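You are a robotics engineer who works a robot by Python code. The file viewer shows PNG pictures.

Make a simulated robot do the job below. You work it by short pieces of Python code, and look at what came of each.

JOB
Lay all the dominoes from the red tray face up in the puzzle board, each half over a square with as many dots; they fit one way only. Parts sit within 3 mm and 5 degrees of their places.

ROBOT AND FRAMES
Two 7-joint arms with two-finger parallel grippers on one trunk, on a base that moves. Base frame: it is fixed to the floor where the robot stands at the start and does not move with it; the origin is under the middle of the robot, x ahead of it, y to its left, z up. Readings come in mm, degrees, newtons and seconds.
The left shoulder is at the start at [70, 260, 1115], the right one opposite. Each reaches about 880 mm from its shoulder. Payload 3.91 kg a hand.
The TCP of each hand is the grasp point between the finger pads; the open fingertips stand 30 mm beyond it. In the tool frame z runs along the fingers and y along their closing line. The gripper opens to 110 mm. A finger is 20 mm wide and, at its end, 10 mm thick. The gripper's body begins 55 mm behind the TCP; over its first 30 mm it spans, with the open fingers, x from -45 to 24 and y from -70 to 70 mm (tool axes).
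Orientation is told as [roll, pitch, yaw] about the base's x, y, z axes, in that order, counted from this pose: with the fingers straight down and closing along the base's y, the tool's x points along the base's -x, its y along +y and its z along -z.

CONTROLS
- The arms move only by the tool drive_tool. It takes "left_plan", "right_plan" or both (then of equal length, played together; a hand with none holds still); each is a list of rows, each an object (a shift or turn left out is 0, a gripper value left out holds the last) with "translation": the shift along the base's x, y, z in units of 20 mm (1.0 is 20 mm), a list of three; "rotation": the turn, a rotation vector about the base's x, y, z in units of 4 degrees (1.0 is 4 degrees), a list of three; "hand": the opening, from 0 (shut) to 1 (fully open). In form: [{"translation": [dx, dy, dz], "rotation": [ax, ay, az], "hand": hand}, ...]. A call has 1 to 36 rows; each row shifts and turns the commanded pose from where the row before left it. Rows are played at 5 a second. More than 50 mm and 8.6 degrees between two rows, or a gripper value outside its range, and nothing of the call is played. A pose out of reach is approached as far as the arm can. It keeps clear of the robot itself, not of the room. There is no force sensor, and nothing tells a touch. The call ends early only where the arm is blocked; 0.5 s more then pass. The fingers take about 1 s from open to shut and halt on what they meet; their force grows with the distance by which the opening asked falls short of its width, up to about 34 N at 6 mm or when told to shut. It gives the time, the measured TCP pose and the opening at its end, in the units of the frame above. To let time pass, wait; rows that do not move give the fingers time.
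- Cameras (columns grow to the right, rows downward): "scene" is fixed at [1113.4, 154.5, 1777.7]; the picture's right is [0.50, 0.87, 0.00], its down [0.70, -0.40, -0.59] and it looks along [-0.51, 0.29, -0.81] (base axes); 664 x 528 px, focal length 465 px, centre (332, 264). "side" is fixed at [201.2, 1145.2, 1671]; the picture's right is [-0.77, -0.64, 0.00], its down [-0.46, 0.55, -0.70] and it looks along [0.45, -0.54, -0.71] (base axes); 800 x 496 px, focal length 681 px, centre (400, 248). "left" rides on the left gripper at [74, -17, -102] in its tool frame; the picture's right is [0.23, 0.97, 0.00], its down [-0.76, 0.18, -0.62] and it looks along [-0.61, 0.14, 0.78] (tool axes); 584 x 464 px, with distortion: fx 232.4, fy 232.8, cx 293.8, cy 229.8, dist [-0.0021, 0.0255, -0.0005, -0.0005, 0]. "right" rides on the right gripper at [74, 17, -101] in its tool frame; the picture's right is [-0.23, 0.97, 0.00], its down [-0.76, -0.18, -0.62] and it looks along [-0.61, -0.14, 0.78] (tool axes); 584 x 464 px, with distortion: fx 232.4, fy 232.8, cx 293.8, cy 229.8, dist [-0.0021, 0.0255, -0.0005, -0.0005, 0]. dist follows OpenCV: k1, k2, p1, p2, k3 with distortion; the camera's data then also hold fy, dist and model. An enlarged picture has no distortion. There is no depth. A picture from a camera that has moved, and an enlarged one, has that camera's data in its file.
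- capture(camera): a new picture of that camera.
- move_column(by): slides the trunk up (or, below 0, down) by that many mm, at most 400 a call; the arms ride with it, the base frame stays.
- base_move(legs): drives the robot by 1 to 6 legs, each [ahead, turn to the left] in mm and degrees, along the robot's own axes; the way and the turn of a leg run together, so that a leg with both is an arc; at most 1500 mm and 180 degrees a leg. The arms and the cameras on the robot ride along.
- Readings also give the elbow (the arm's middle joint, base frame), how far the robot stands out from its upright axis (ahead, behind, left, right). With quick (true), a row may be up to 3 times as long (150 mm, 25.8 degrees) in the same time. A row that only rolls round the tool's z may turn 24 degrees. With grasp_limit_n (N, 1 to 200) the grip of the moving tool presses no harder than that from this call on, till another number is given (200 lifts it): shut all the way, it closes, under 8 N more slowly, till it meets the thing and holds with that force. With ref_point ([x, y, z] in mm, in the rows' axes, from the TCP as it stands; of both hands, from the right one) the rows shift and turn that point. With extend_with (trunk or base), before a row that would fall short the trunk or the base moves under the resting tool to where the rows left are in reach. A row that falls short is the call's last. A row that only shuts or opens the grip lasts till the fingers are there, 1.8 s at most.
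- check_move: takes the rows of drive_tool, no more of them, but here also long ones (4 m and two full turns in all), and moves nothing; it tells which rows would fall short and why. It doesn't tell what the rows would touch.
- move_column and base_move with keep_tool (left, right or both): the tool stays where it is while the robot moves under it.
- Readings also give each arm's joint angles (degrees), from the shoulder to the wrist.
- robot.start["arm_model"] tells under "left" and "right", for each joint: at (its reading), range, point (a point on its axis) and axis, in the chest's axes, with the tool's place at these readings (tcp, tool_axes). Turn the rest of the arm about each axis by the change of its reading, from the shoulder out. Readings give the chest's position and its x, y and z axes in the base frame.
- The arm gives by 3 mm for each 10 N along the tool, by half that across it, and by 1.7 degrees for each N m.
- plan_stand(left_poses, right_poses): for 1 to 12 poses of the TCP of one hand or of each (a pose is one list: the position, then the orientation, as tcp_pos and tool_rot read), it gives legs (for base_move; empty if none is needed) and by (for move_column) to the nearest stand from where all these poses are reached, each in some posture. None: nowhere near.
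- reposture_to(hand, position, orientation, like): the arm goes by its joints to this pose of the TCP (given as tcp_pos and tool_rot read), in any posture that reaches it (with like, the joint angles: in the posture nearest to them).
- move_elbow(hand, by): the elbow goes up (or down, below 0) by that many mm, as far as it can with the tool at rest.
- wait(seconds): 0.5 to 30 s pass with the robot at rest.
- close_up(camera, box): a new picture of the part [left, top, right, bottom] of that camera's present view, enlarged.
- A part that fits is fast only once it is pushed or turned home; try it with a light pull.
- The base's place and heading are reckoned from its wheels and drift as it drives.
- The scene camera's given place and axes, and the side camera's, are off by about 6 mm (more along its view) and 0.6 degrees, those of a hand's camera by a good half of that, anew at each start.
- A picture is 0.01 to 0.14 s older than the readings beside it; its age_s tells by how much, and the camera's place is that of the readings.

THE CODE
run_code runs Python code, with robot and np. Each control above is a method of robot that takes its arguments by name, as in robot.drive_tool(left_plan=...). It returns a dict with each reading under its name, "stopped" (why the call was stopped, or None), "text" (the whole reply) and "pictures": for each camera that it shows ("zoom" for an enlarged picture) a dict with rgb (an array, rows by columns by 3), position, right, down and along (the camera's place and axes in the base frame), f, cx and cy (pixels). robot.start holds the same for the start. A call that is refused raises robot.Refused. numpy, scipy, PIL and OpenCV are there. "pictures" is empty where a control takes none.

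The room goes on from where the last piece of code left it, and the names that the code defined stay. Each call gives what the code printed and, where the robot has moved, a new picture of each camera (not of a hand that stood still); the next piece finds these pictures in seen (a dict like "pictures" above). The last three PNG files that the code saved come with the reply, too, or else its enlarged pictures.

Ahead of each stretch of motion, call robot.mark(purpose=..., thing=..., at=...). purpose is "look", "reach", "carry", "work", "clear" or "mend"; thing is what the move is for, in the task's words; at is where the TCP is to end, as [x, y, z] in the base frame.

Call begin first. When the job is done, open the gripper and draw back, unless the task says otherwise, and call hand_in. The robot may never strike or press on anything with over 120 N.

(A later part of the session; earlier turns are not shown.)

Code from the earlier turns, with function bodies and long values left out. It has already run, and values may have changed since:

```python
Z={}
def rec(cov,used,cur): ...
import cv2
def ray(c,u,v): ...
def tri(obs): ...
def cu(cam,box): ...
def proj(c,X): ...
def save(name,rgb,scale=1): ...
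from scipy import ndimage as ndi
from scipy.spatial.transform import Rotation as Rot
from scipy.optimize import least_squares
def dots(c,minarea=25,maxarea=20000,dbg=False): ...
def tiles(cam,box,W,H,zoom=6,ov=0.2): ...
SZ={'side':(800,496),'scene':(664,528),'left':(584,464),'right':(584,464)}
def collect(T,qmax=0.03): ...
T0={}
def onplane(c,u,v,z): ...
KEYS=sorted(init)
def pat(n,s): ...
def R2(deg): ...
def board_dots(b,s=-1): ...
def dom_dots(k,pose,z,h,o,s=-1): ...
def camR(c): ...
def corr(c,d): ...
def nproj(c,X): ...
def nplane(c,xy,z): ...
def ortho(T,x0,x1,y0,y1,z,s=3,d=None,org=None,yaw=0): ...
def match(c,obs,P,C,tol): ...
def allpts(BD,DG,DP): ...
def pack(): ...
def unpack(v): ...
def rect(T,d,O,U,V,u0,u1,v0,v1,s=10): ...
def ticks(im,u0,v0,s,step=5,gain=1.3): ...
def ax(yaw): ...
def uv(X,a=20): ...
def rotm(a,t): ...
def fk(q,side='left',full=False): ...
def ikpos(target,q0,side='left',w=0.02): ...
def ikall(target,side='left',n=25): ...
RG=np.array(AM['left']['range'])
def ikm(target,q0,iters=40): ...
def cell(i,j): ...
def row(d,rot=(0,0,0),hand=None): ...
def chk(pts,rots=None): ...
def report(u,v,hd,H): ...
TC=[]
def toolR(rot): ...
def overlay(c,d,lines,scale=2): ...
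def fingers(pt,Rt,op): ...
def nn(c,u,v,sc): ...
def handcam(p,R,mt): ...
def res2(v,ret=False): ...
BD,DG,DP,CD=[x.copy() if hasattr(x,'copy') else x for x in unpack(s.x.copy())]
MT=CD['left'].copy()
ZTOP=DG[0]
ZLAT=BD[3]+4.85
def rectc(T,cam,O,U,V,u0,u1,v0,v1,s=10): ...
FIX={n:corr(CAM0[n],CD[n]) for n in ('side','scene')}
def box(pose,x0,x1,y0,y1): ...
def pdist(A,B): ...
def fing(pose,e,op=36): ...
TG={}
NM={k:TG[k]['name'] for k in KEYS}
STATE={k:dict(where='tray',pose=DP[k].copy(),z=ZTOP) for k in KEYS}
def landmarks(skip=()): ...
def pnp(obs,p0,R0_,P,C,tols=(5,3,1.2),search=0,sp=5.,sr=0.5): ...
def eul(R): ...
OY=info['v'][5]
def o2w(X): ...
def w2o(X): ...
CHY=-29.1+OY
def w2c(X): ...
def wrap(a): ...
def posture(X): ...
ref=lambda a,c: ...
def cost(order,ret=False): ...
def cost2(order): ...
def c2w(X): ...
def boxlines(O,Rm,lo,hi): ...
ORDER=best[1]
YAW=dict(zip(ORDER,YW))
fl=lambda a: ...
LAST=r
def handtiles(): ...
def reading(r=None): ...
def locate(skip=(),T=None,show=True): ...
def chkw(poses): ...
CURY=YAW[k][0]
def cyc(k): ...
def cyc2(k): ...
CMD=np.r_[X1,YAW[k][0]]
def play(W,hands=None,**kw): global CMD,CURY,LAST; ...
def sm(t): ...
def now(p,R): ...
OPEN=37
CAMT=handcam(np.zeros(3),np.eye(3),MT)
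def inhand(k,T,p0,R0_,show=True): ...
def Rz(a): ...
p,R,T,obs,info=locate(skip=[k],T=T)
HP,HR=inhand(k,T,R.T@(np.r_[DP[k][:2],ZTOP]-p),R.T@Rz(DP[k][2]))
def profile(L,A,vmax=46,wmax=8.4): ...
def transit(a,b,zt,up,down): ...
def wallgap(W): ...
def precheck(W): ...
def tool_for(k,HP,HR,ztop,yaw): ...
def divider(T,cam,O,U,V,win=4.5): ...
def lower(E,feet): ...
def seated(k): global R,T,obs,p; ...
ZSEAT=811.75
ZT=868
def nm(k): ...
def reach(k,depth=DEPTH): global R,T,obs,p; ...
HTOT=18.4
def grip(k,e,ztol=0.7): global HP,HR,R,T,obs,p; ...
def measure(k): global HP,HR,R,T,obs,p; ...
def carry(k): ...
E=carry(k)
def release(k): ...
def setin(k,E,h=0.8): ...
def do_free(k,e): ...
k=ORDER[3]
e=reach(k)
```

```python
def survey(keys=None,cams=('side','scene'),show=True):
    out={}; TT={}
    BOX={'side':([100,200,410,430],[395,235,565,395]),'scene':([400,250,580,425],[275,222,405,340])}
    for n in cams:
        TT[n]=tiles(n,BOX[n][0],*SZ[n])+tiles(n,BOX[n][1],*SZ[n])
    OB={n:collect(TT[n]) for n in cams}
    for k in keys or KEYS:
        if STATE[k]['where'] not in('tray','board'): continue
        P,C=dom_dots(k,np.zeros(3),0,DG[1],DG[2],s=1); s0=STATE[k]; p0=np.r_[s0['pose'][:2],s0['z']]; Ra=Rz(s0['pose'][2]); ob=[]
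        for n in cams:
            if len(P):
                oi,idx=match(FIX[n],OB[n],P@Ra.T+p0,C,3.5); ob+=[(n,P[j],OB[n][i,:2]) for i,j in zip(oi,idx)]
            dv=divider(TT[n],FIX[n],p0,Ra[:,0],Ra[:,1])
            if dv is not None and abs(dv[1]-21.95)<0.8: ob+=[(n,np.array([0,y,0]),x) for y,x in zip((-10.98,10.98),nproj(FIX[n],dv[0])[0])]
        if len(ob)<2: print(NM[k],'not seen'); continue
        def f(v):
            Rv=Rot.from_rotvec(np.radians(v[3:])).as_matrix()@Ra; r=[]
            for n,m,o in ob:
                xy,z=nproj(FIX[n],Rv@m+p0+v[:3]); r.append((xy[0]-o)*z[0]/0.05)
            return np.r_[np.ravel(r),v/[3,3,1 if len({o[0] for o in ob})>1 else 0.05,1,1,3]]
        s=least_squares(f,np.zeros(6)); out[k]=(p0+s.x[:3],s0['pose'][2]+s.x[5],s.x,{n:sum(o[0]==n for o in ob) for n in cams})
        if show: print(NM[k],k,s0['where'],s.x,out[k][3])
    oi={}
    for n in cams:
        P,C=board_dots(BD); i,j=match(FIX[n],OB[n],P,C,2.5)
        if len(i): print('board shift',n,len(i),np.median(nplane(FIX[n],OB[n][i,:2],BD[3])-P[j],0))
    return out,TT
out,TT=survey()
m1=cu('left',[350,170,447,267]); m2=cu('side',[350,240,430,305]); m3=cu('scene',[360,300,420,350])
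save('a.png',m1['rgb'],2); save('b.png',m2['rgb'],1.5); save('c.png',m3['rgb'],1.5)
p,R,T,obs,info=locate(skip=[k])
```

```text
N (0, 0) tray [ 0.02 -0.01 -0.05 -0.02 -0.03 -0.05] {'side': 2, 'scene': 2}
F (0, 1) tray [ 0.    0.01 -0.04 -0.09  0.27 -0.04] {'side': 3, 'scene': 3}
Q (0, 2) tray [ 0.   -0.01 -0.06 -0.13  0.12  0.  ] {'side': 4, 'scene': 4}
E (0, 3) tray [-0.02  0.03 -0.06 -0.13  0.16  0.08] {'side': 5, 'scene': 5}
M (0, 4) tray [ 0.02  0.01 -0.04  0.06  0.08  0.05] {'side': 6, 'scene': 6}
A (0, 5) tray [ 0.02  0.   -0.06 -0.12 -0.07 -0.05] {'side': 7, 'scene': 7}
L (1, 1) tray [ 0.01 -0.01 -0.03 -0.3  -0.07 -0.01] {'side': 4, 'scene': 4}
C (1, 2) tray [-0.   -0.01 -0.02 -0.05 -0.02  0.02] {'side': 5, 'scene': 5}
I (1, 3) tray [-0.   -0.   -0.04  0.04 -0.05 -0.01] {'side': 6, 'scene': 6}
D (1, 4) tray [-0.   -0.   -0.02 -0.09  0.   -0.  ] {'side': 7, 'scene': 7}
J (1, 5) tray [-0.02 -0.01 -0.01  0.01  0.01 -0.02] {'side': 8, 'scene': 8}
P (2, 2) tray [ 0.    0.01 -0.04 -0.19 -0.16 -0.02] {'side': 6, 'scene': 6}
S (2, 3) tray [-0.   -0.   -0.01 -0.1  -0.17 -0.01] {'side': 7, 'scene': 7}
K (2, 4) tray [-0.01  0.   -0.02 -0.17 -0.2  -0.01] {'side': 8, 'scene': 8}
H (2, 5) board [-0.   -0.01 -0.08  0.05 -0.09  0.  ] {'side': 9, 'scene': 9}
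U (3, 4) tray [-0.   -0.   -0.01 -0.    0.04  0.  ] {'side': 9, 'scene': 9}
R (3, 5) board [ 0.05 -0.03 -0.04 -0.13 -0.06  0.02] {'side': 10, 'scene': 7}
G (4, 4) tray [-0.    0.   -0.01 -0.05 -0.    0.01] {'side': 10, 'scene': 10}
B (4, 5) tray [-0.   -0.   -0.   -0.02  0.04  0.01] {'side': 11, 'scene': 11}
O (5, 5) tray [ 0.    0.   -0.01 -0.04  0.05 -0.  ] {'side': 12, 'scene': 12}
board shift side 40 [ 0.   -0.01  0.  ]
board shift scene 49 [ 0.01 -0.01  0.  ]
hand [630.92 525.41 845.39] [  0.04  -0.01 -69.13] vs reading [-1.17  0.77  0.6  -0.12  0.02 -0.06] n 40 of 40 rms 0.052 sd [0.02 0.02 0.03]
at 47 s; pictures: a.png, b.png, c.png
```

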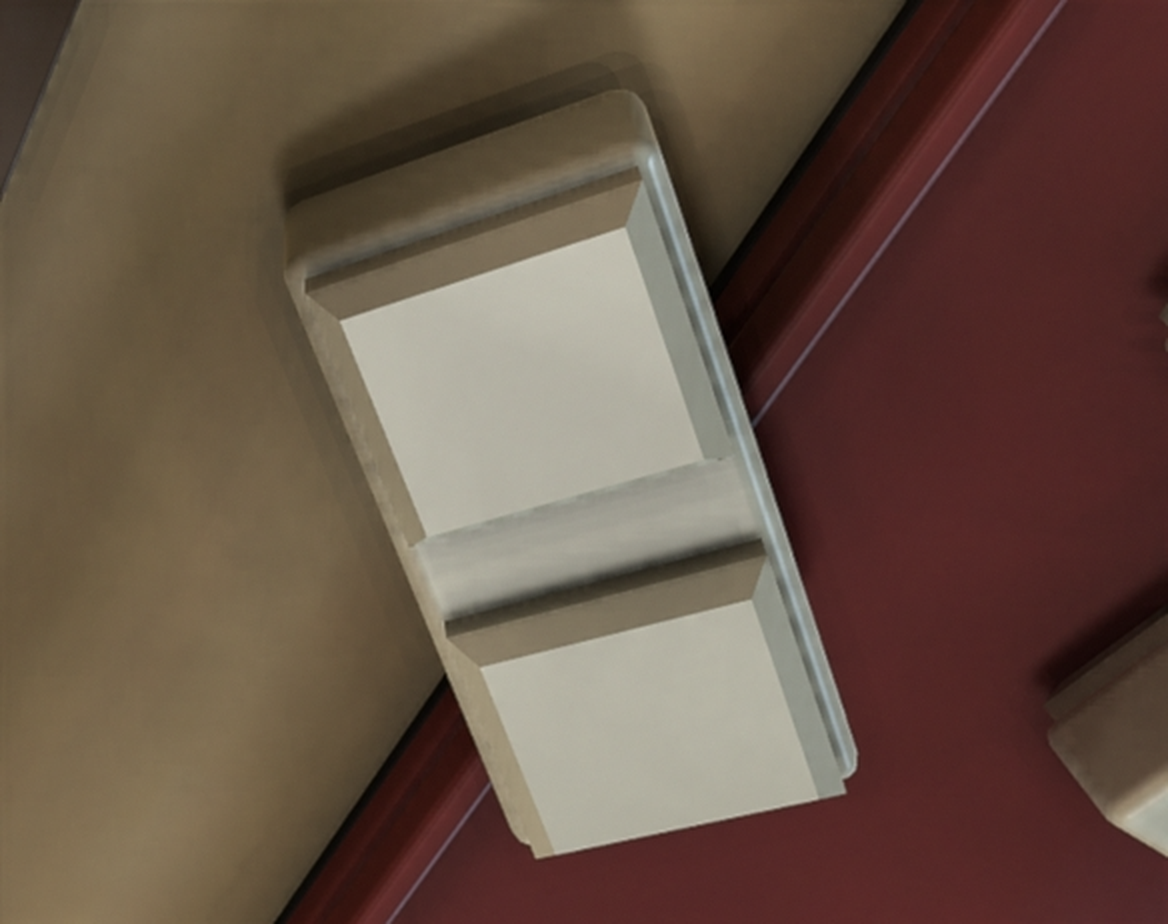

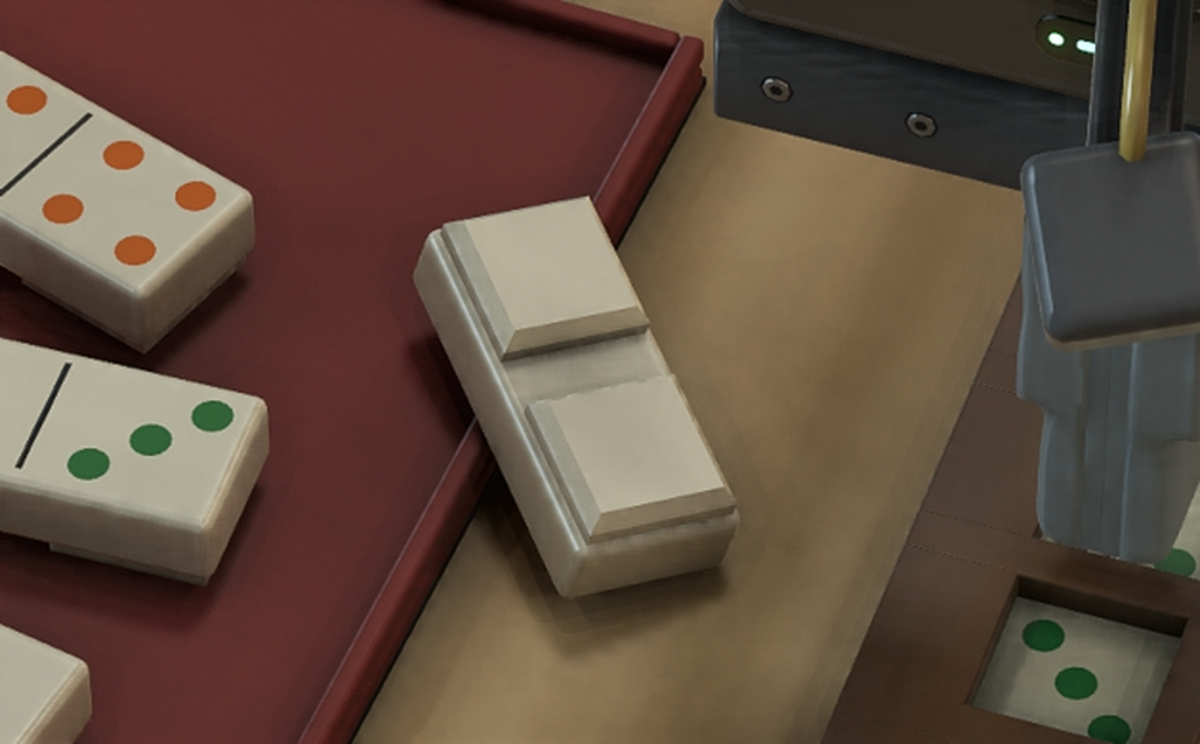

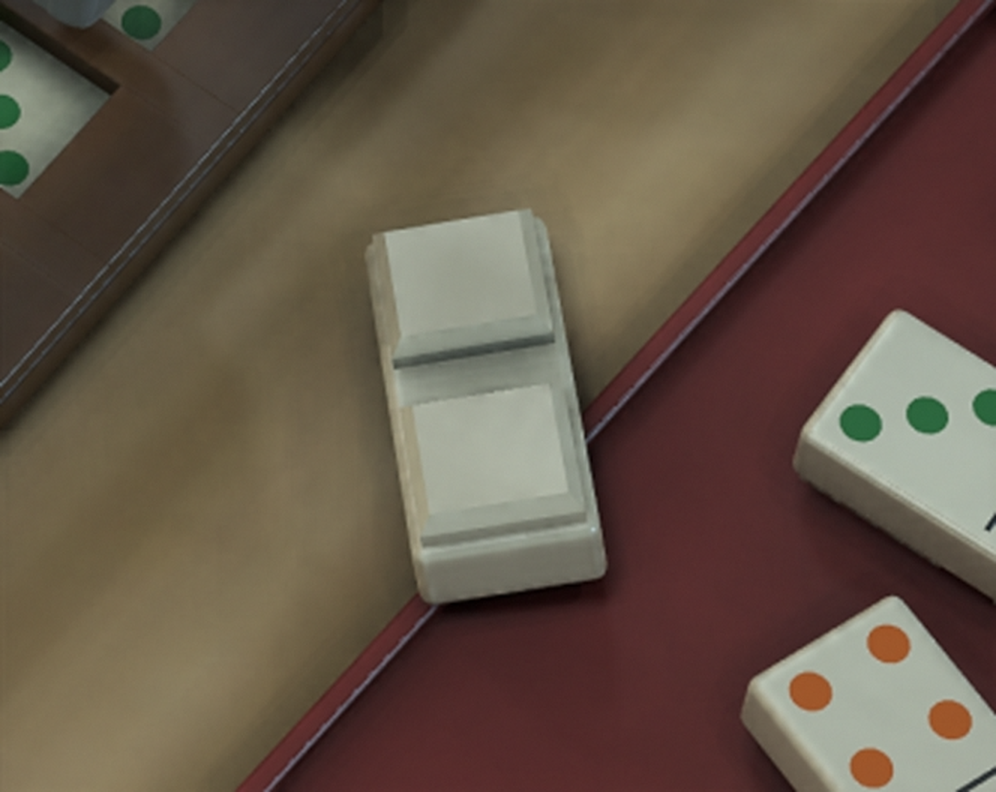

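```python
hc=handcam(p,R,MT); c1=dict(m1,**hc); c2=dict(m2,**{a:FIX['side'][a] for a in ('position','right','down','along')}); c3=dict(m3,**{a:FIX['scene'][a] for a in ('position','right','down','along')})
A1=[(341,321),(626,228),(703,459),(427,536),(481,666),(751,600),(815,799),(552,855)]
A2=[(724,487),(603,514),(551,401),(667,376),(641,305),(521,329),(465,221),(586,197)]
A3=[(384,234),(519,211),(536,313),(399,335),(412,406),(550,385),(568,493),(430,514)]
XS=[]
for a,b,c in zip(A1,A2,A3):
    X,e_=tri([(c1,a[0]/2,a[1]/2),(c2,b[0]/1.5,b[1]/1.5),(c3,c[0]/1.5,c[1]/1.5)]); XS.append(X); print(X,e_)
XS=np.array(XS); Cf=XS.mean(0)
ua=XS[4:].mean(0)-XS[:4].mean(0); print('pitch',np.linalg.norm(ua)); ua/=np.linalg.norm(ua)
va=XS[[1,2,5,6]].mean(0)-XS[[0,3,4,7]].mean(0); print('tip width',np.linalg.norm(va)); va-=ua*(va@ua); va/=np.linalg.norm(va)
nf=np.cross(ua,va); nf*=-np.sign(nf[2])     # normal of the dotted face (pointing down now)
FC=Cf+HTOT*nf; print('face centre',FC,uv(FC),'long axis',ua,'face normal',nf,'yaw',np.degrees(np.arctan2(ua[1],ua[0])))
for sx in (-31,31):
    for sy in (-14,14): print((FC+sx*ua+sy*va).round(1))
print('rim',[x.round(1) for x in TC])
TT0=TT
save('a.png',np.hstack([rectc(TT['side'],FIX['side'],[0,0,800],np.array([0,1.,0]),np.array([1.,0,0]),330,1030,380,1020,1.3)[0],rectc(TT['scene'],FIX['scene'],[0,0,800],np.array([0,1.,0]),np.array([1.,0,0]),330,1030,380,1020,1.3)[0]]))
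```

```text
[687.65 547.18 797.76] [0.0, 0.0, 0.0]
[696.1  565.55 801.8 ] [0.1, 0.3, 0.2]
[713.85 556.22 806.  ] [0.1, 0.1, 0.1]
[705.51 538.06 801.99] [0.2, 0.6, 0.4]
[717.04 531.81 804.51] [0.2, 0.4, 0.2]
[725.69 549.98 808.43] [0.2, 0.6, 0.5]
[743.79 540.74 812.26] [0.2, 0.1, 0.1]
[735.12 522.52 808.55] [0.3, 0.1, 0.2]
pitch 34.069053544827234
tip width 20.508330589408125
face centre [720.34 545.6  787.46] [864. 266.] long axis [ 0.87 -0.45  0.19] face normal [ 0.26  0.09 -0.96] yaw -27.597320884805512
[687.5 547.3 778.8]
[699.3 572.1 784.2]
[741.4 519.1 790.7]
[753.2 543.9 796.1]
rim [array([1039.4,  566.6,  789.9]), array([759.4, 469.5, 784.8]), array([614.2, 905.7, 787.8]), array([ 897.5, 1000.5,  788.3])]
at 47 s; pictures: a.png
```

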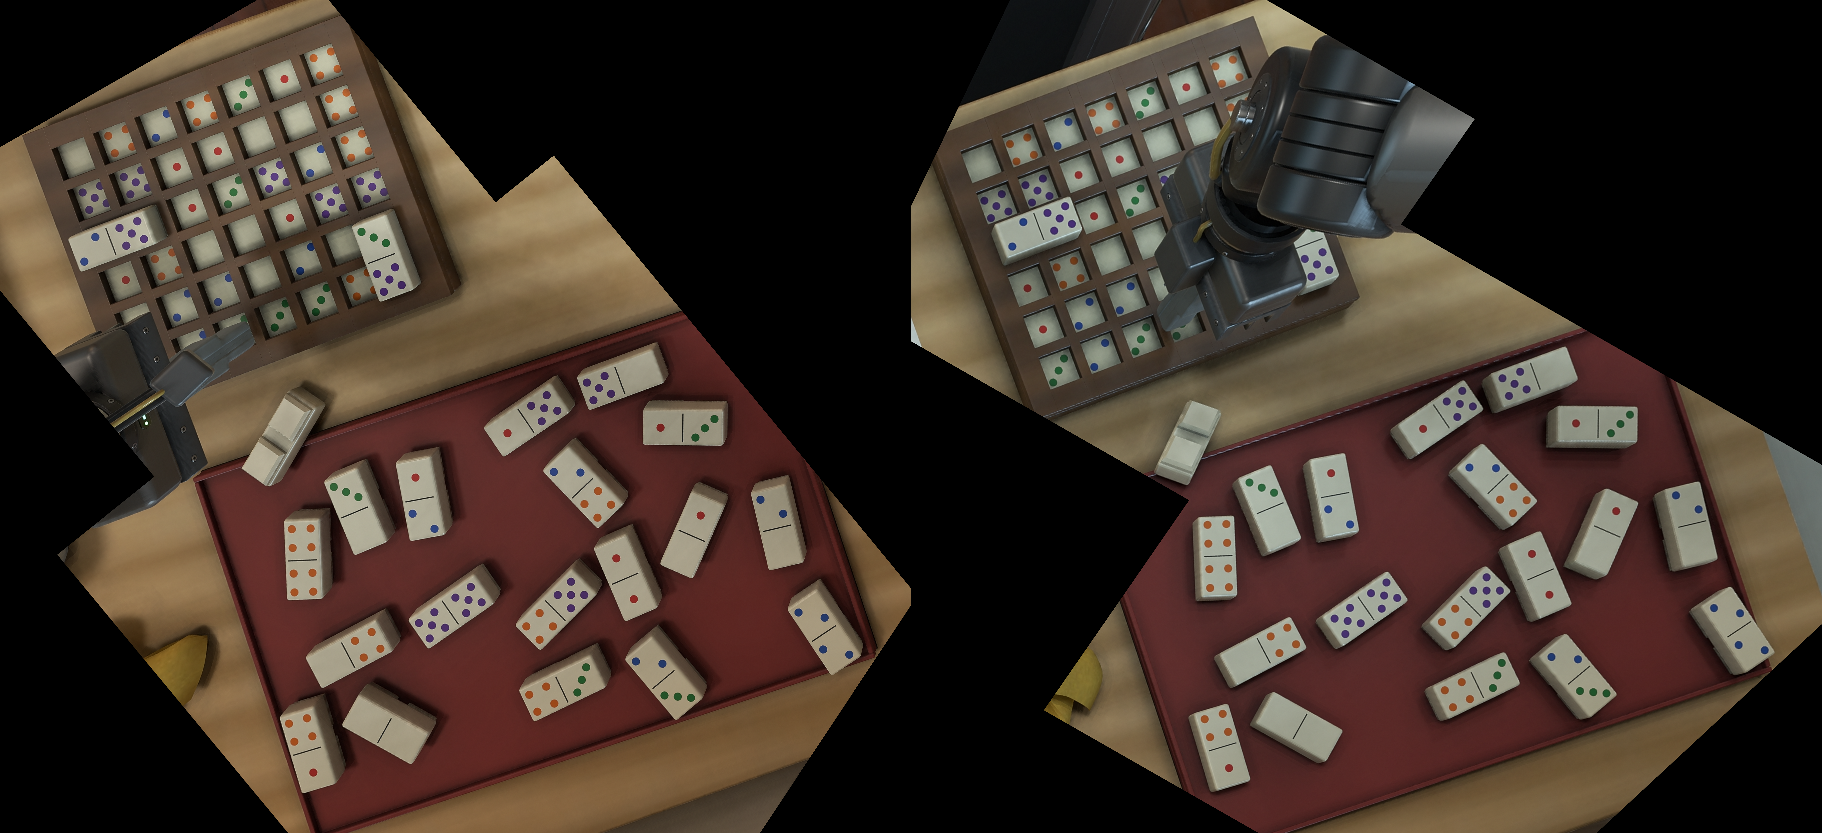

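```python
def TR(yaw,pitch=0,roll=0): return toolR([roll,pitch,yaw])
RCH=Rz(CHY)
def ik6(X,Rw,q0,iters=40,gain=5):
    tgt=w2c(X); Rc=RCH.T@Rw; q=np.array(q0,float)
    for it in range(iters):
        P,T_,pts,axs=fk(q,full=True)
        J=np.vstack([np.cross(axs,P-pts).T,300*axs.T])*np.pi/180
        u_,_,vt=np.linalg.svd(Rc@T_.T)
        e=np.r_[tgt-P,300*Rot.from_matrix(u_@vt).as_rotvec()]
        Ji=J.T@np.linalg.inv(J@J.T+0.02*np.eye(6))
        g=np.exp(-(q-RG[:,0])/10)-np.exp(-(RG[:,1]-q)/10); g[3]=0
        g=g/(np.abs(g).sum()+1e-9)*(gain if it<iters-5 else 0)
        dq=Ji@e; dq*=min(1,12/(np.abs(dq).max()+1e-9))
        q=np.clip(q+dq+g-Ji@(J@g),RG[:,0]-15,RG[:,1]+15); q[3]=max(q[3],10)
    mg=np.minimum(q-RG[:,0],RG[:,1]-q).min()
    return q,(mg if np.linalg.norm(e)<2 else -20)
def ikp(X,yaw,pitch,roll=0,**kw):
    q,m,y=posture(np.r_[X[:2],830]); q[6]=yaw-ref(y,-170)
    return ik6(X,TR(yaw,pitch,roll),q,**kw)
def tcp_for(C,Rw,x0,z0): return np.array(C)-Rw@[x0,0,z0]
BC=FC-6.7*nf
for yaw,pit in ((-118,-33),(-118,45),(-298,45),(-298,-33)):
    q,m=ikp(tcp_for(BC,TR(yaw,pit),0,27),yaw,pit); print('at fallen',yaw,pit,q.round(0),round(m))
for yaw,pit in ((-159,45),(-159,-45),(-339,45),(-339,-45)):
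    q,m=ikp(tcp_for(np.r_[TG[k]['pose'][:2],808],TR(yaw,pit),0,27),yaw,pit); print('at board',yaw,pit,q.round(0),round(m))
for u,v in ((838,300),(838,450),(800,520),(800,620),(720,600),(1000,425)):
    X=np.r_[R2(20)@[u,v],794]
    print((u,v),[(yaw,round(ikp(tcp_for(X,TR(yaw,-45),0,27),yaw,-45,iters=25)[1]),round(ikp(tcp_for(X,TR(yaw,45),0,27),yaw,45,iters=25)[1])) for yaw in range(-310,-20,30)])
```

```text
at fallen -118 -33 [ 43.  55. -91.  87. -34.   8.  23.] 50
at fallen -118 45 [  64.   -0. -140.   73.  -82.  -16.   92.] 2
at fallen -298 45 [  53.   53. -117.   79.  -10.   28. -150.] 22
at fallen -298 -33 [  67.   10. -134.   85.  -75.  -22.  -90.] 9
at board -159 45 [  57.  -15. -156.   98.  -94.  -36.  110.] -10
at board -159 -45 [  56.   42. -109.   80.  -48.   28.   -5.] 36
at board -339 45 [  68.   37. -136.   83.  -23.   33. -171.] 1
at board -339 -45 [  57.  -15. -156.   98.  -94.  -36.  -70.] -10
(838, 300) [(-310, -3, 10), (-280, 2, 28), (-250, 4, 39), (-220, 9, 37), (-190, 19, -12), (-160, 32, -10), (-130, 49, -3), (-100, 52, 2), (-70, 42, 4), (-40, 37, 9)]
(838, 450) [(-310, -8, -7), (-280, -1, 20), (-250, 6, 36), (-220, 12, 33), (-190, 20, 12), (-160, 32, 14), (-130, 51, -8), (-100, 54, -1), (-70, 47, 6), (-40, 35, 12)]
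(800, 520) [(-310, 4, -14), (-280, -5, 14), (-250, 0, 33), (-220, 8, 27), (-190, 18, 13), (-160, 33, -10), (-130, 56, 5), (-100, 54, -5), (-70, 45, 0), (-40, 28, 8)]
(800, 620) [(-310, -5, -20), (-280, -12, 20), (-250, -2, 31), (-220, 8, 18), (-190, 19, 9), (-160, 35, -2), (-130, 62, -10), (-100, 52, -12), (-70, 32, -3), (-40, 19, 8)]
(720, 600) [(-310, -9, -20), (-280, 1, 11), (-250, -4, 28), (-220, 10, 16), (-190, 25, 7), (-160, 43, -2), (-130, 54, -10), (-100, 50, 3), (-70, 31, -5), (-40, 17, 10)]
(1000, 425) [(-310, 4, 6), (-280, 5, 30), (-250, 4, 49), (-220, -20, 55), (-190, -20, 45), (-160, -1, 37), (-130, 24, 3), (-100, 54, 5), (-70, 69, 4), (-40, 56, -20)]
at 47 s; pictures: none, as the robot has not moved
```

```python
U,V=ax(BD[2]); O=np.r_[BD[:2],0]
bb=cu('side',[380,335,460,385])
im=ticks(rectc([bb],FIX['side'],O+V*133.2+[0,0,800],U,np.array([0,0,-1.]),70,130,-6,28,16)[0],70,-6,16,gain=2.0)
im2=ticks(rectc([bb],FIX['side'],O+[0,0,ZLAT],U,V,70,130,105,145,16)[0],70,105,16,gain=2.0)
save('a.png',np.vstack([im,im2]))
cS=FIX['scene']; stc=corr(Z['side_tray'],CD['side']); ctc=corr(Z['scene_tray'],CD['scene'])
TC=[tri([(stc,*a),(ctc,*b)])[0] for a,b in (((409,16),(347,503)),((664,87),(76,297)),((454,474),(329,20)),((137,355),(577,168)))]
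print([ (uv(x),x[2].round(1)) for x in TC])
```

```text
[(array([1166.,  179.]), np.float64(792.3)), (array([871., 183.]), np.float64(787.2)), (array([883., 642.]), np.float64(790.2)), (array([1181.,  634.]), np.float64(790.7))]
at 47 s; pictures: a.png
```

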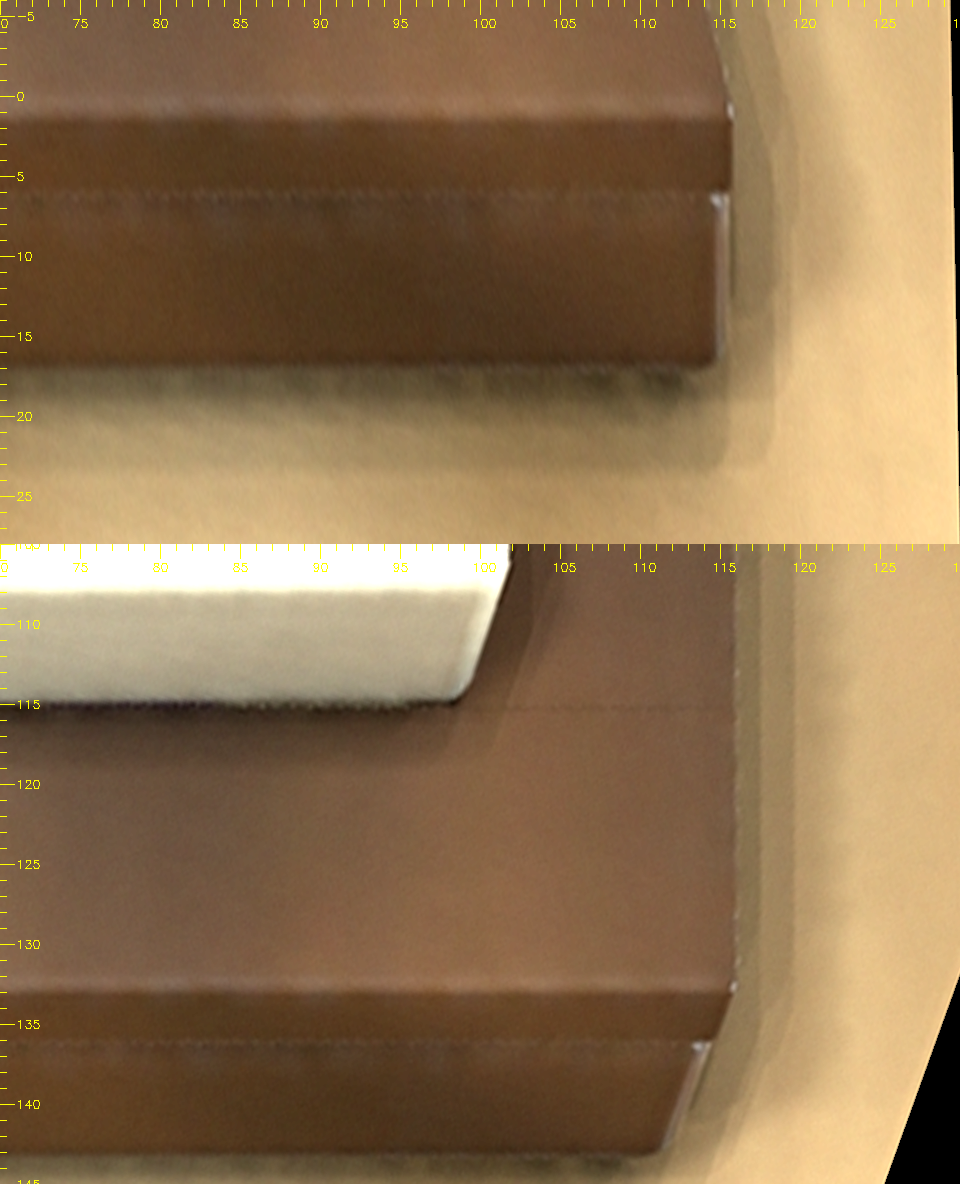

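```python
ims=[]
for w in (14,12.4):
    ims.append(ticks(rectc([m2],FIX['side'],Cf+va*w,ua,nf,-38,38,-3,22,16)[0],-38,-3,16,gain=1.5))
for w in (31,29.4):
    ims.append(ticks(rectc([m1],hc,Cf-ua*w,va,nf,-38,38,-3,22,16)[0],-38,-3,16,gain=1.5))
save('a.png',np.vstack(ims))
for nm_,o in {'chamfer corner near tray':[(c1,641/2,181/2),(c2,585/1.5,537/1.5),(c3,532/1.5,210/1.5)],'chamfer corner near board':[(c1,306/2,293/2),(c2,736/1.5,504/1.5),(c3,375/1.5,234/1.5)]}.items():
    X,e_=tri(o); print(nm_,np.array([ua,va,nf])@(X-Cf),e_)
```

```text
chamfer corner near tray [-29.19  12.45   2.89] [0.3, 0.4, 0.2]
chamfer corner near board [-29.3  -12.07   2.3 ] [0.2, 0.0, 0.2]
at 47 s; pictures: a.png
```

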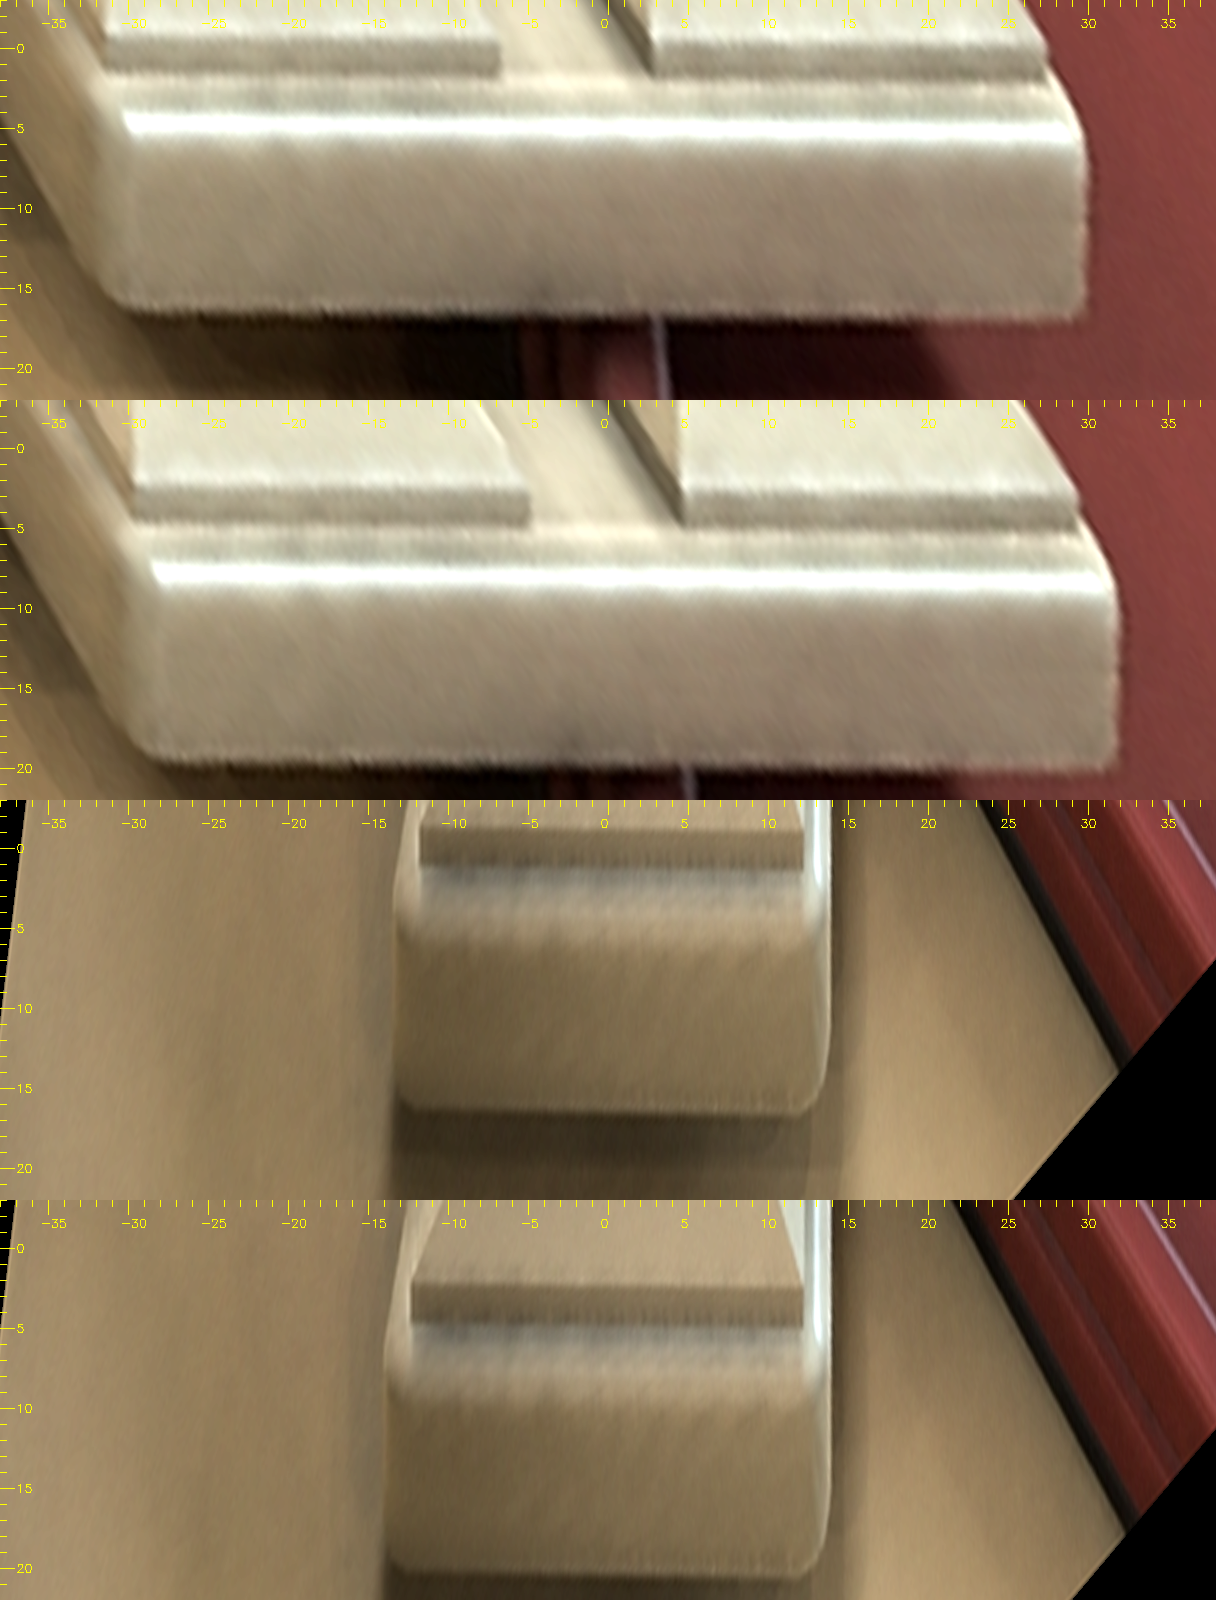

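```python
U,V=ax(20)
Ts=tiles('side',[290,380,540,490],800,496,zoom=4); Tc=tiles('scene',[350,180,480,270],664,528,zoom=5)
def hp(im):
    g=im.astype(np.float32).mean(2); g=np.log(g+5); return cv2.GaussianBlur(g,(0,0),2)-cv2.GaussianBlur(g,(0,0),14)
for (u0,u1,v0,v1) in ((600,720,450,560),(720,850,450,560),(640,850,540,640)):
    sc_=[];zs=np.arange(774,788,0.5)
    for z in zs:
        a=rectc(Ts,FIX['side'],[0,0,z],U,V,u0,u1,v0,v1,2)[0]; b=rectc(Tc,FIX['scene'],[0,0,z],U,V,u0,u1,v0,v1,2)[0]
        m=ndi.binary_erosion((a.sum(2)>0)&(b.sum(2)>0),iterations=30); A,B=hp(a)[m],hp(b)[m]; sc_.append(np.corrcoef(A,B)[0,1])
    i=int(np.argmax(sc_)); co=np.polyfit(zs[max(i-4,0):i+5],sc_[max(i-4,0):i+5],2); print(zs[i],-co[1]/2/co[0],max(sc_),m.sum())
save('a.png',np.hstack([a,b]),2)
```

```text
777.5 775.4147651536825 0.08688777585666306 21992
775.0 775.1360721719232 0.3360391303716391 30753
778.0 777.9670531253125 0.07081311600128873 45371
at 47 s; pictures: a.png
```

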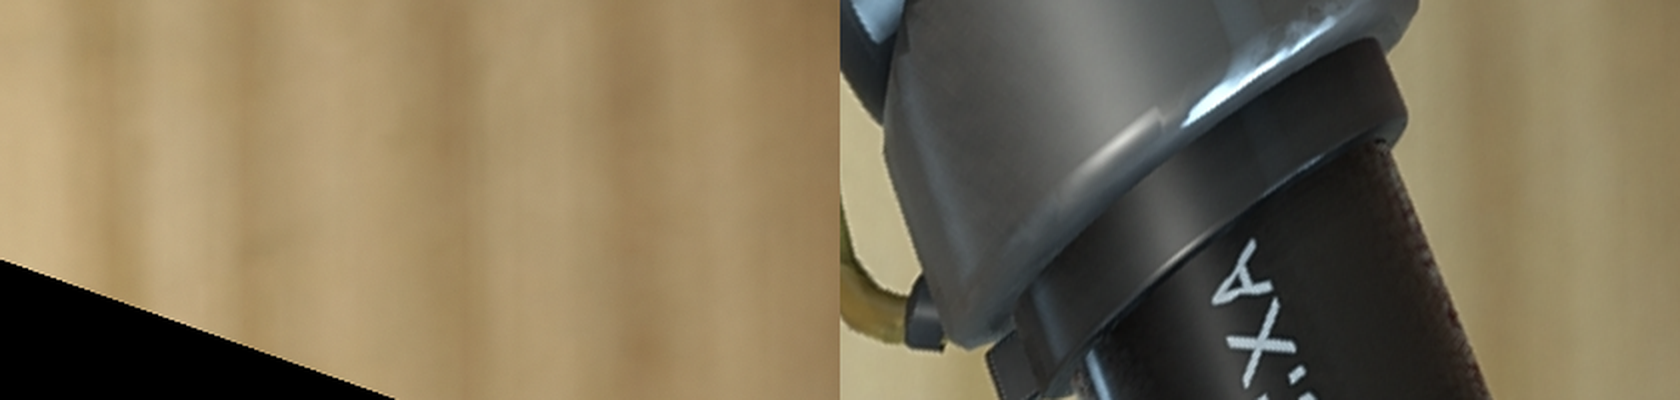

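```python
def sweep(Ta,ca,Tb,cb,reg,s=3):
    sc_=[];zs=np.arange(774,788,0.5)
    for z in zs:
        a=rectc(Ta,ca,[0,0,z],U,V,*reg,s)[0]; b=rectc(Tb,cb,[0,0,z],U,V,*reg,s)[0]
        m=ndi.binary_erosion((a.sum(2)>0)&(b.sum(2)>0),iterations=12)
        f=lambda im:(lambda g:cv2.GaussianBlur(g,(0,0),1.5)-cv2.GaussianBlur(g,(0,0),6))(np.log(im.astype(np.float32).mean(2)+5))
        A,B=f(a)[m],f(b)[m]; sc_.append(np.corrcoef(A,B)[0,1])
    i=int(np.argmax(sc_)); j=slice(max(i-3,0),i+4); co=np.polyfit(zs[j],sc_[j],2); print(reg,zs[i],(-co[1]/2/co[0]).round(2),max(sc_).round(2),m.sum())
    return np.hstack([a,b])
i1=sweep(T0['side'],FIX['side'],T0['scene'],FIX['scene'],(815,862,230,420))
i2=sweep(T,hc,TT['side'],FIX['side'],(815,862,300,350))
Ts=tiles('side',[330,380,540,490],800,496,zoom=4)
i3=sweep(Ts,FIX['side'],[robot.start['pictures']['scene']],FIX['scene'],(600,850,460,620),s=1)
i4=sweep(Ts,FIX['side'],[Z['scene_board'],Z['scene_tray']],FIX['scene'],(640,850,450,560),s=1.5)
save('a.png',i1,3); save('b.png',i2,3)
```

```text
(815, 862, 230, 420) 779.0 778.86 0.77 63882
(815, 862, 300, 350) 779.5 779.49 0.57 14742
(600, 850, 460, 620) 779.0 779.2 0.85 28943
(640, 850, 450, 560) 778.5 778.6 0.64 39076
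at 47 s; pictures: a.png, b.png
```

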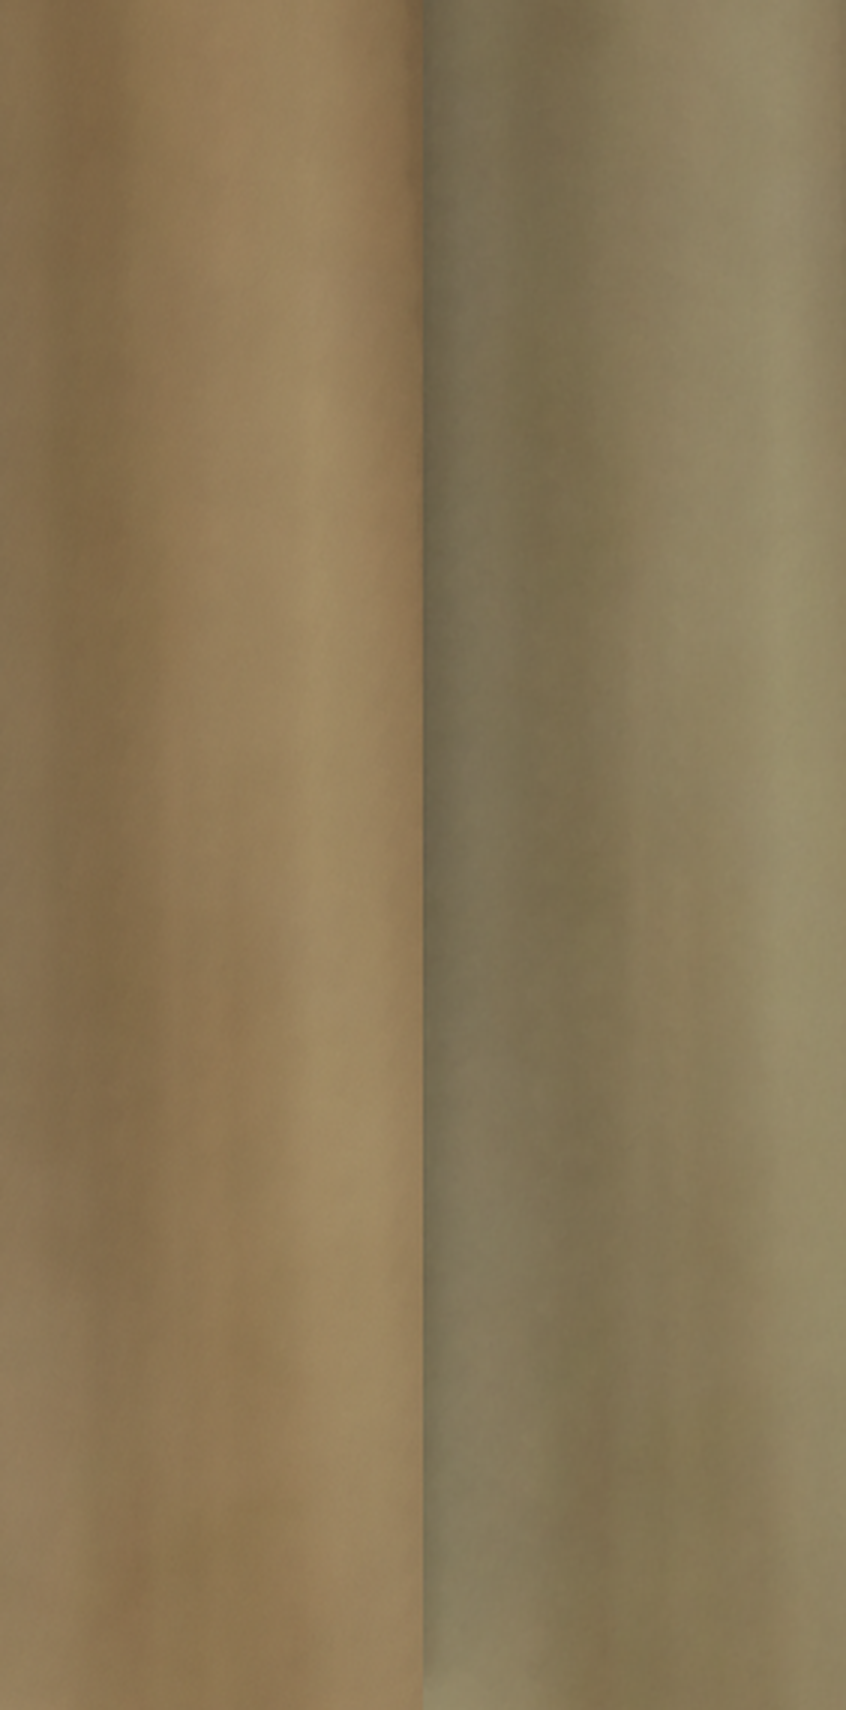

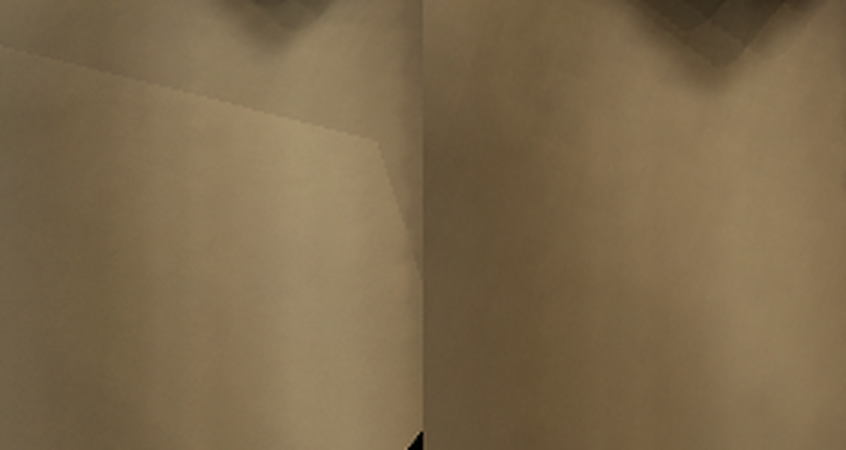

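```python
ZTAB=779.2; HTOT=18.0
BC=Cf+11.5*nf   # body centre of the fallen domino
TRAYP=np.r_[np.mean(TC,0)[:2],np.degrees(np.arctan2(*(TC[0]-TC[1]+TC[3]-TC[2])[1::-1]))]
def hmap(X,skip=()):
    h=np.full(len(X),ZTAB)
    L=np.abs((X[:,:2]-BD[:2])@R2(BD[2])); h[(L[:,0]<116.5)&(L[:,1]<133.5)]=798.5
    L=np.abs((X[:,:2]-TRAYP[:2])@R2(TRAYP[2])); h[(L[:,0]<150)&(L[:,1]<230)]=792; h[(L[:,0]<143)&(L[:,1]<223)]=785.3
    L=X[:,:2]@R2(20); h[(L[:,1]<90)&(L[:,0]>580)&(L[:,0]<900)]=875
    for j in KEYS:
        s_=STATE[j]
        if j in skip or s_['where'] not in('tray','board'): continue
        L=np.abs((X[:,:2]-s_['pose'][:2])@R2(s_['pose'][2])); h[(L[:,0]<31.5)&(L[:,1]<14.5)]=s_['z']
    return h
def boxpts(lo,hi,st_=5):
    g=[np.linspace(l,h,max(2,int((h-l)/st_)+1)) for l,h in zip(lo,hi)]; return np.array(np.meshgrid(*g)).reshape(3,-1).T
BODY=np.vstack([boxpts([-24,-72,-100],[24,72,-53],8),boxpts([-46,-22,-100],[-24,22,-53],8),boxpts([-45,-45,-140],[45,45,-100],15),boxpts([-65,-65,-250],[65,65,-140],25),
                boxpts([-17,-17,-30],[17,17,2],8)@camR(CAMT).T+CAMT['position']])
def fingpts(op):
    f=np.vstack([boxpts([-10,op/2,5],[10,op/2+10.8,30],2.5),boxpts([-11,op/2,-55],[11,op/2+17,5],6)]); return np.vstack([f,f*[1,-1,1]])
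def clearance(poses,ops,skip=()):
    o=[]
    for (X,Rw),op in zip(poses,ops):
        a=fingpts(op)@Rw.T+X; b=BODY@Rw.T+X
        o.append(((a[:,2]-hmap(a,skip)).min(),(b[:,2]-hmap(b,skip)).min()))
    return np.array(o).round(1).T
CMDR=TR(CMD[3])
def rows6(poses,hands=None,lim=True):
    rows=[];c=CMD[:3].copy();Rc=CMDR
    for i,(X,Rw) in enumerate(poses):
        d=X-c; rv=np.degrees(Rot.from_matrix(Rw@Rc.T).as_rotvec()); c,Rc=X,Rw
        if lim: assert np.linalg.norm(d)<49.9 and np.linalg.norm(rv)<8.59,(i,d,rv)
        rows.append(row(Rz(-OY)@d,Rz(-OY)@rv,None if hands is None or hands[i] is None else hands[i]/110))
    return rows
def play6(poses,hands=None,**kw):
    global CMD,CMDR,LAST,CURY
    r=robot.drive_tool(left_plan=rows6(poses,hands),**kw); LAST=r
    for X,Rw in poses: CURY=ref(eul(Rw)[2],CURY)
    CMD=np.r_[poses[-1][0],CURY]; CMDR=poses[-1][1]; pr_,Rr_=reading()
    print('t',r['time'],'rows',len(poses),'open',r['left_opening'],'q',np.round(r['left_joint angles']).astype(int).tolist(),'chest z',r['chest position'][2],'read-cmd',(pr_-CMD[:3]).round(1),np.degrees(Rot.from_matrix(Rr_@CMDR.T).as_rotvec()).round(2))
    if 'short' in r['text'] or r['stopped']: print(r['text'])
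    return r
# grasp 1
Rg=lambda al:(lambda y,z:np.stack([np.cross(y,z),y,z],1))(-ua,Rot.from_rotvec(np.radians(al)*ua).apply(nf))
for al in (53.5,-53.5): print(al,eul(Rg(al)))
al=[a for a in (53.5,-53.5) if 35<eul(Rg(a))[1]<50][0]; RG1=Rg(al); E1=eul(RG1); E1[2]=ref(E1[2],-298)
OFF1=np.array([-6.5,0,27.2]); XG1=BC-RG1@OFF1
STATE[k]['where']='fallen'
print('grasp 1',XG1,E1,clearance([(XG1,RG1)]*2,[69,62]))
DR1=RG1.T@np.stack([ua,np.cross(nf,ua),nf],1)   # the domino's axes in the tool frame
from scipy.optimize import brentq
PIT1=brentq(lambda b:(TR(-220,b)@DR1)[2,2],-60,0); print('release pitch',PIT1)
for u,v,yaw in ((790,510,-220),(800,490,-210),(810,500,-230),(820,480,-200)):
    C2=np.r_[R2(20)@[u,v],ZTAB+14]; Ra=TR(yaw,PIT1); Rb=TR(yaw,48)
    qa,ma=ikp(C2-Ra@OFF1,yaw,PIT1,iters=60); qb,mb=ikp(C2-Rb@[-3,0,27],yaw,48,iters=60)
    print((u,v,yaw),qa.round(0),round(ma),qb.round(0),round(mb),clearance([(C2-Ra@OFF1,Ra),(C2-Rb@[-3,0,27],Rb)],[70,70]).ravel())
print(ikp(XG1,E1[2],E1[1],E1[0],iters=60))
```

```text
53.5 [-24.7  -62.62  84.62]
-53.5 [-14.81  41.24  52.52]
grasp 1 [720.61 559.11 818.16] [ -14.81   41.24 -307.48] [[ 1.8  2.5]
 [25.6 25.6]]
release pitch -36.500000000000014
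(790, 510, -220) [  55.   47. -122.   97.  -64.   -7.  -49.] 20 [ -33.   60.  -68.  100.   55.   -4. -135.] 29 [ 1.9  6.8 35.3 35.6]
(800, 490, -210) [  56.   48. -120.   93.  -62.    0.  -46.] 22 [ -34.   55.  -61.  103.   56.  -12. -136.] 28 [ 1.9  6.8 30.1 35.6]
(810, 500, -230) [  58.   43. -125.   96.  -66.   -9.  -54.] 18 [ -25.   65.  -74.   97.   50.    1. -133.] 34 [ 1.9  6.8 27.8 35.6]
(820, 480, -200) [  56.   51. -118.   87.  -60.    7.  -45.] 24 [ -35.   51.  -55.  105.   57.  -19. -136.] 27 [ 1.9  6.8 36.2 35.6]
(array([  53.24,   56.24, -120.44,   87.58,    0.59,   16.25, -155.6 ]), np.float64(16.400918706719267))
at 47 s; pictures: none, as the robot has not moved
```

```python
def eseq(Ca,Ea,offa,Cb,Eb,offb,fs,ft=None,dz=None):
    """poses with the point 'off' of the tool going from Ca to Cb, angles [roll,pitch,yaw] from Ea to Eb"""
    out=[]
    for i,f in enumerate(fs):
        g=f if ft is None else ft[i]; Ea=np.array(Ea,float);Eb=np.array(Eb,float)
        Em=np.r_[(Ea+(Eb-Ea)*g)[:2],(Ea+(Eb-Ea)*f)[2]]; Rw=toolR(Em)
        C=np.array(Ca)+(np.array(Cb)-Ca)*f+[0,0,0 if dz is None else dz[i]]
        out.append((C-Rw@(np.array(offa)+(np.array(offb)-offa)*f),Rw))
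    return out
YS=-212; C2=np.r_[R2(20)@[805,495],ZTAB+14]; OFF2=np.array([-3,0,26.5]); PIT2=47
CF=np.r_[TG[k]['pose'][:2],ZSEAT-6.5+2.5]; YF=ref(TG[k]['pose'][2]+90,-159); YF=YF if abs(YF+159)<10 else YF-180; YF=ref(YF,-159); print(YF)
up=np.array([0,0,1.])
f8=np.linspace(0,1,9)[1:]; f5=np.linspace(0,1,6)[1:]
seq=eseq(CMD[:3],[0,0,CMD[3]],np.zeros(3),BC+35*up,E1,OFF1,f8,ft=sm((f8-0.45)/0.55))+[(XG1,RG1),(XG1+30*up,RG1)]
seq+=eseq(BC+30*up,E1,OFF1,C2+30*up,[0,PIT1,YS],OFF1,f8)+[(C2-TR(YS,PIT1)@OFF1,TR(YS,PIT1))]
seq+=eseq(C2,[0,PIT1,YS],OFF1,C2,[0,PIT2,YS],OFF2,f5)
seq+=eseq(C2,[0,PIT2,YS],OFF2,C2+40*up,[0,PIT2,YS],OFF2,[1])+eseq(C2+40*up,[0,PIT2,YS],OFF2,CF+25*up,[0,PIT2-90,YF],OFF2,f8)+eseq(CF,[0,PIT2-90,YF],OFF2,CF,[0,PIT2-90,YF],OFF2,[1])
print(len(seq)); print(robot.check_move(left_plan=rows6(seq,lim=False))['text'])
print(clearance(seq,[69]*len(seq)))
q=np.array(LAST['left_joint angles'])
for X,Rw in seq:
    q,m=ik6(X,Rw,q,iters=25,gain=1); print(q.round(0),round(m))
```

```text
-159.27718978988707
34
every row is in reach
[[ 18.1  19.5  20.9  21.9  20.1  17.8  25.8  36.8   1.8  31.8  32.   18.1  14.7  16.4   2.5   8.5  29.2  31.9   1.9   5.9  10.1   9.6   7.9   6.5
   46.5  39.4  15.2  16.3  30.7  28.9  26.5  24.5  22.8  -2.2]
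 [101.1 102.5 103.9 104.4  97.   84.   69.6  60.6  25.6  55.6  70.8  74.7  75.7  81.7  82.2  78.6  70.9  60.1  30.1  46.7  72.9  81.8  61.4  36.8
   76.8  93.3  94.9  93.8  99.2 103.  102.2  76.1  49.6  24.6]]
[  63.   38. -116.  112.  -56.  -35.   89.] 28
[  65.   38. -118.  111.  -54.  -33.   58.] 29
[  66.   39. -118.  110.  -53.  -31.   26.] 29
[  67.   40. -118.  109.  -53.  -31.   -5.] 29
[  64.   42. -118.  113.  -50.  -44.  -36.] 29
[  52.   55. -115.  116.   -9.  -49. -103.] 28
[  47.   63. -113.  108.    7.  -18. -141.] 31
[  56.   61. -117.   95.   -5.   14. -157.] 15
[  52.   57. -118.   88.   -1.   16. -157.] 15
[  56.   60. -118.   94.   -4.   14. -156.] 16
[  53.   64. -117.  105.   -4.   -8. -152.] 20
[  50.   65. -113.  114.   -8.  -27. -143.] 29
[  46.   64. -107.  119.  -22.  -43. -125.] 25
[  49.   59. -105.  120.  -47.  -49.  -94.] 24
[  54.   52. -110.  118.  -65.  -43.  -65.] 19
[  58.   50. -114.  113.  -69.  -31.  -51.] 15
[  59.   50. -117.  107.  -68.  -17.  -46.] 16
[  59.   52. -119.   99.  -66.   -1.  -46.] 18
[  56.   48. -120.   93.  -63.   -1.  -48.] 21
[  52.   59. -115.  107.  -53.  -21.  -49.] 31
[  38.   69. -107.  116.  -33.  -39.  -64.] 28
[  16.   73. -101.  118.   11.  -44.  -97.] 26
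[  -2.   68.  -99.  113.   51.  -33. -123.] 31
[ -14.   60.  -94.  101.   70.  -17. -129.] 14
[ -18.   64.  -90.  111.   71.  -17. -135.] 13
[ -15.   65.  -84.  121.   62.  -36. -136.] 22
[  -7.   65.  -80.  127.   44.  -57. -122.] 17
[ 17.  65. -79. 128. -33. -64. -48.] 16
[ 34.  57. -84. 123. -66. -48. -13.] 18
[ 43.  54. -87. 116. -67. -30.  -6.] 17
[ 48.  51. -91. 106. -65. -13.  -5.] 19
[ 52.  49. -95.  96. -61.   4.  -5.] 23
[ 54.  45. -99.  85. -56.  21.  -6.] 28
[  54.   42. -104.   80.  -52.   24.   -7.] 32
at 47 s; pictures: scene, side
```

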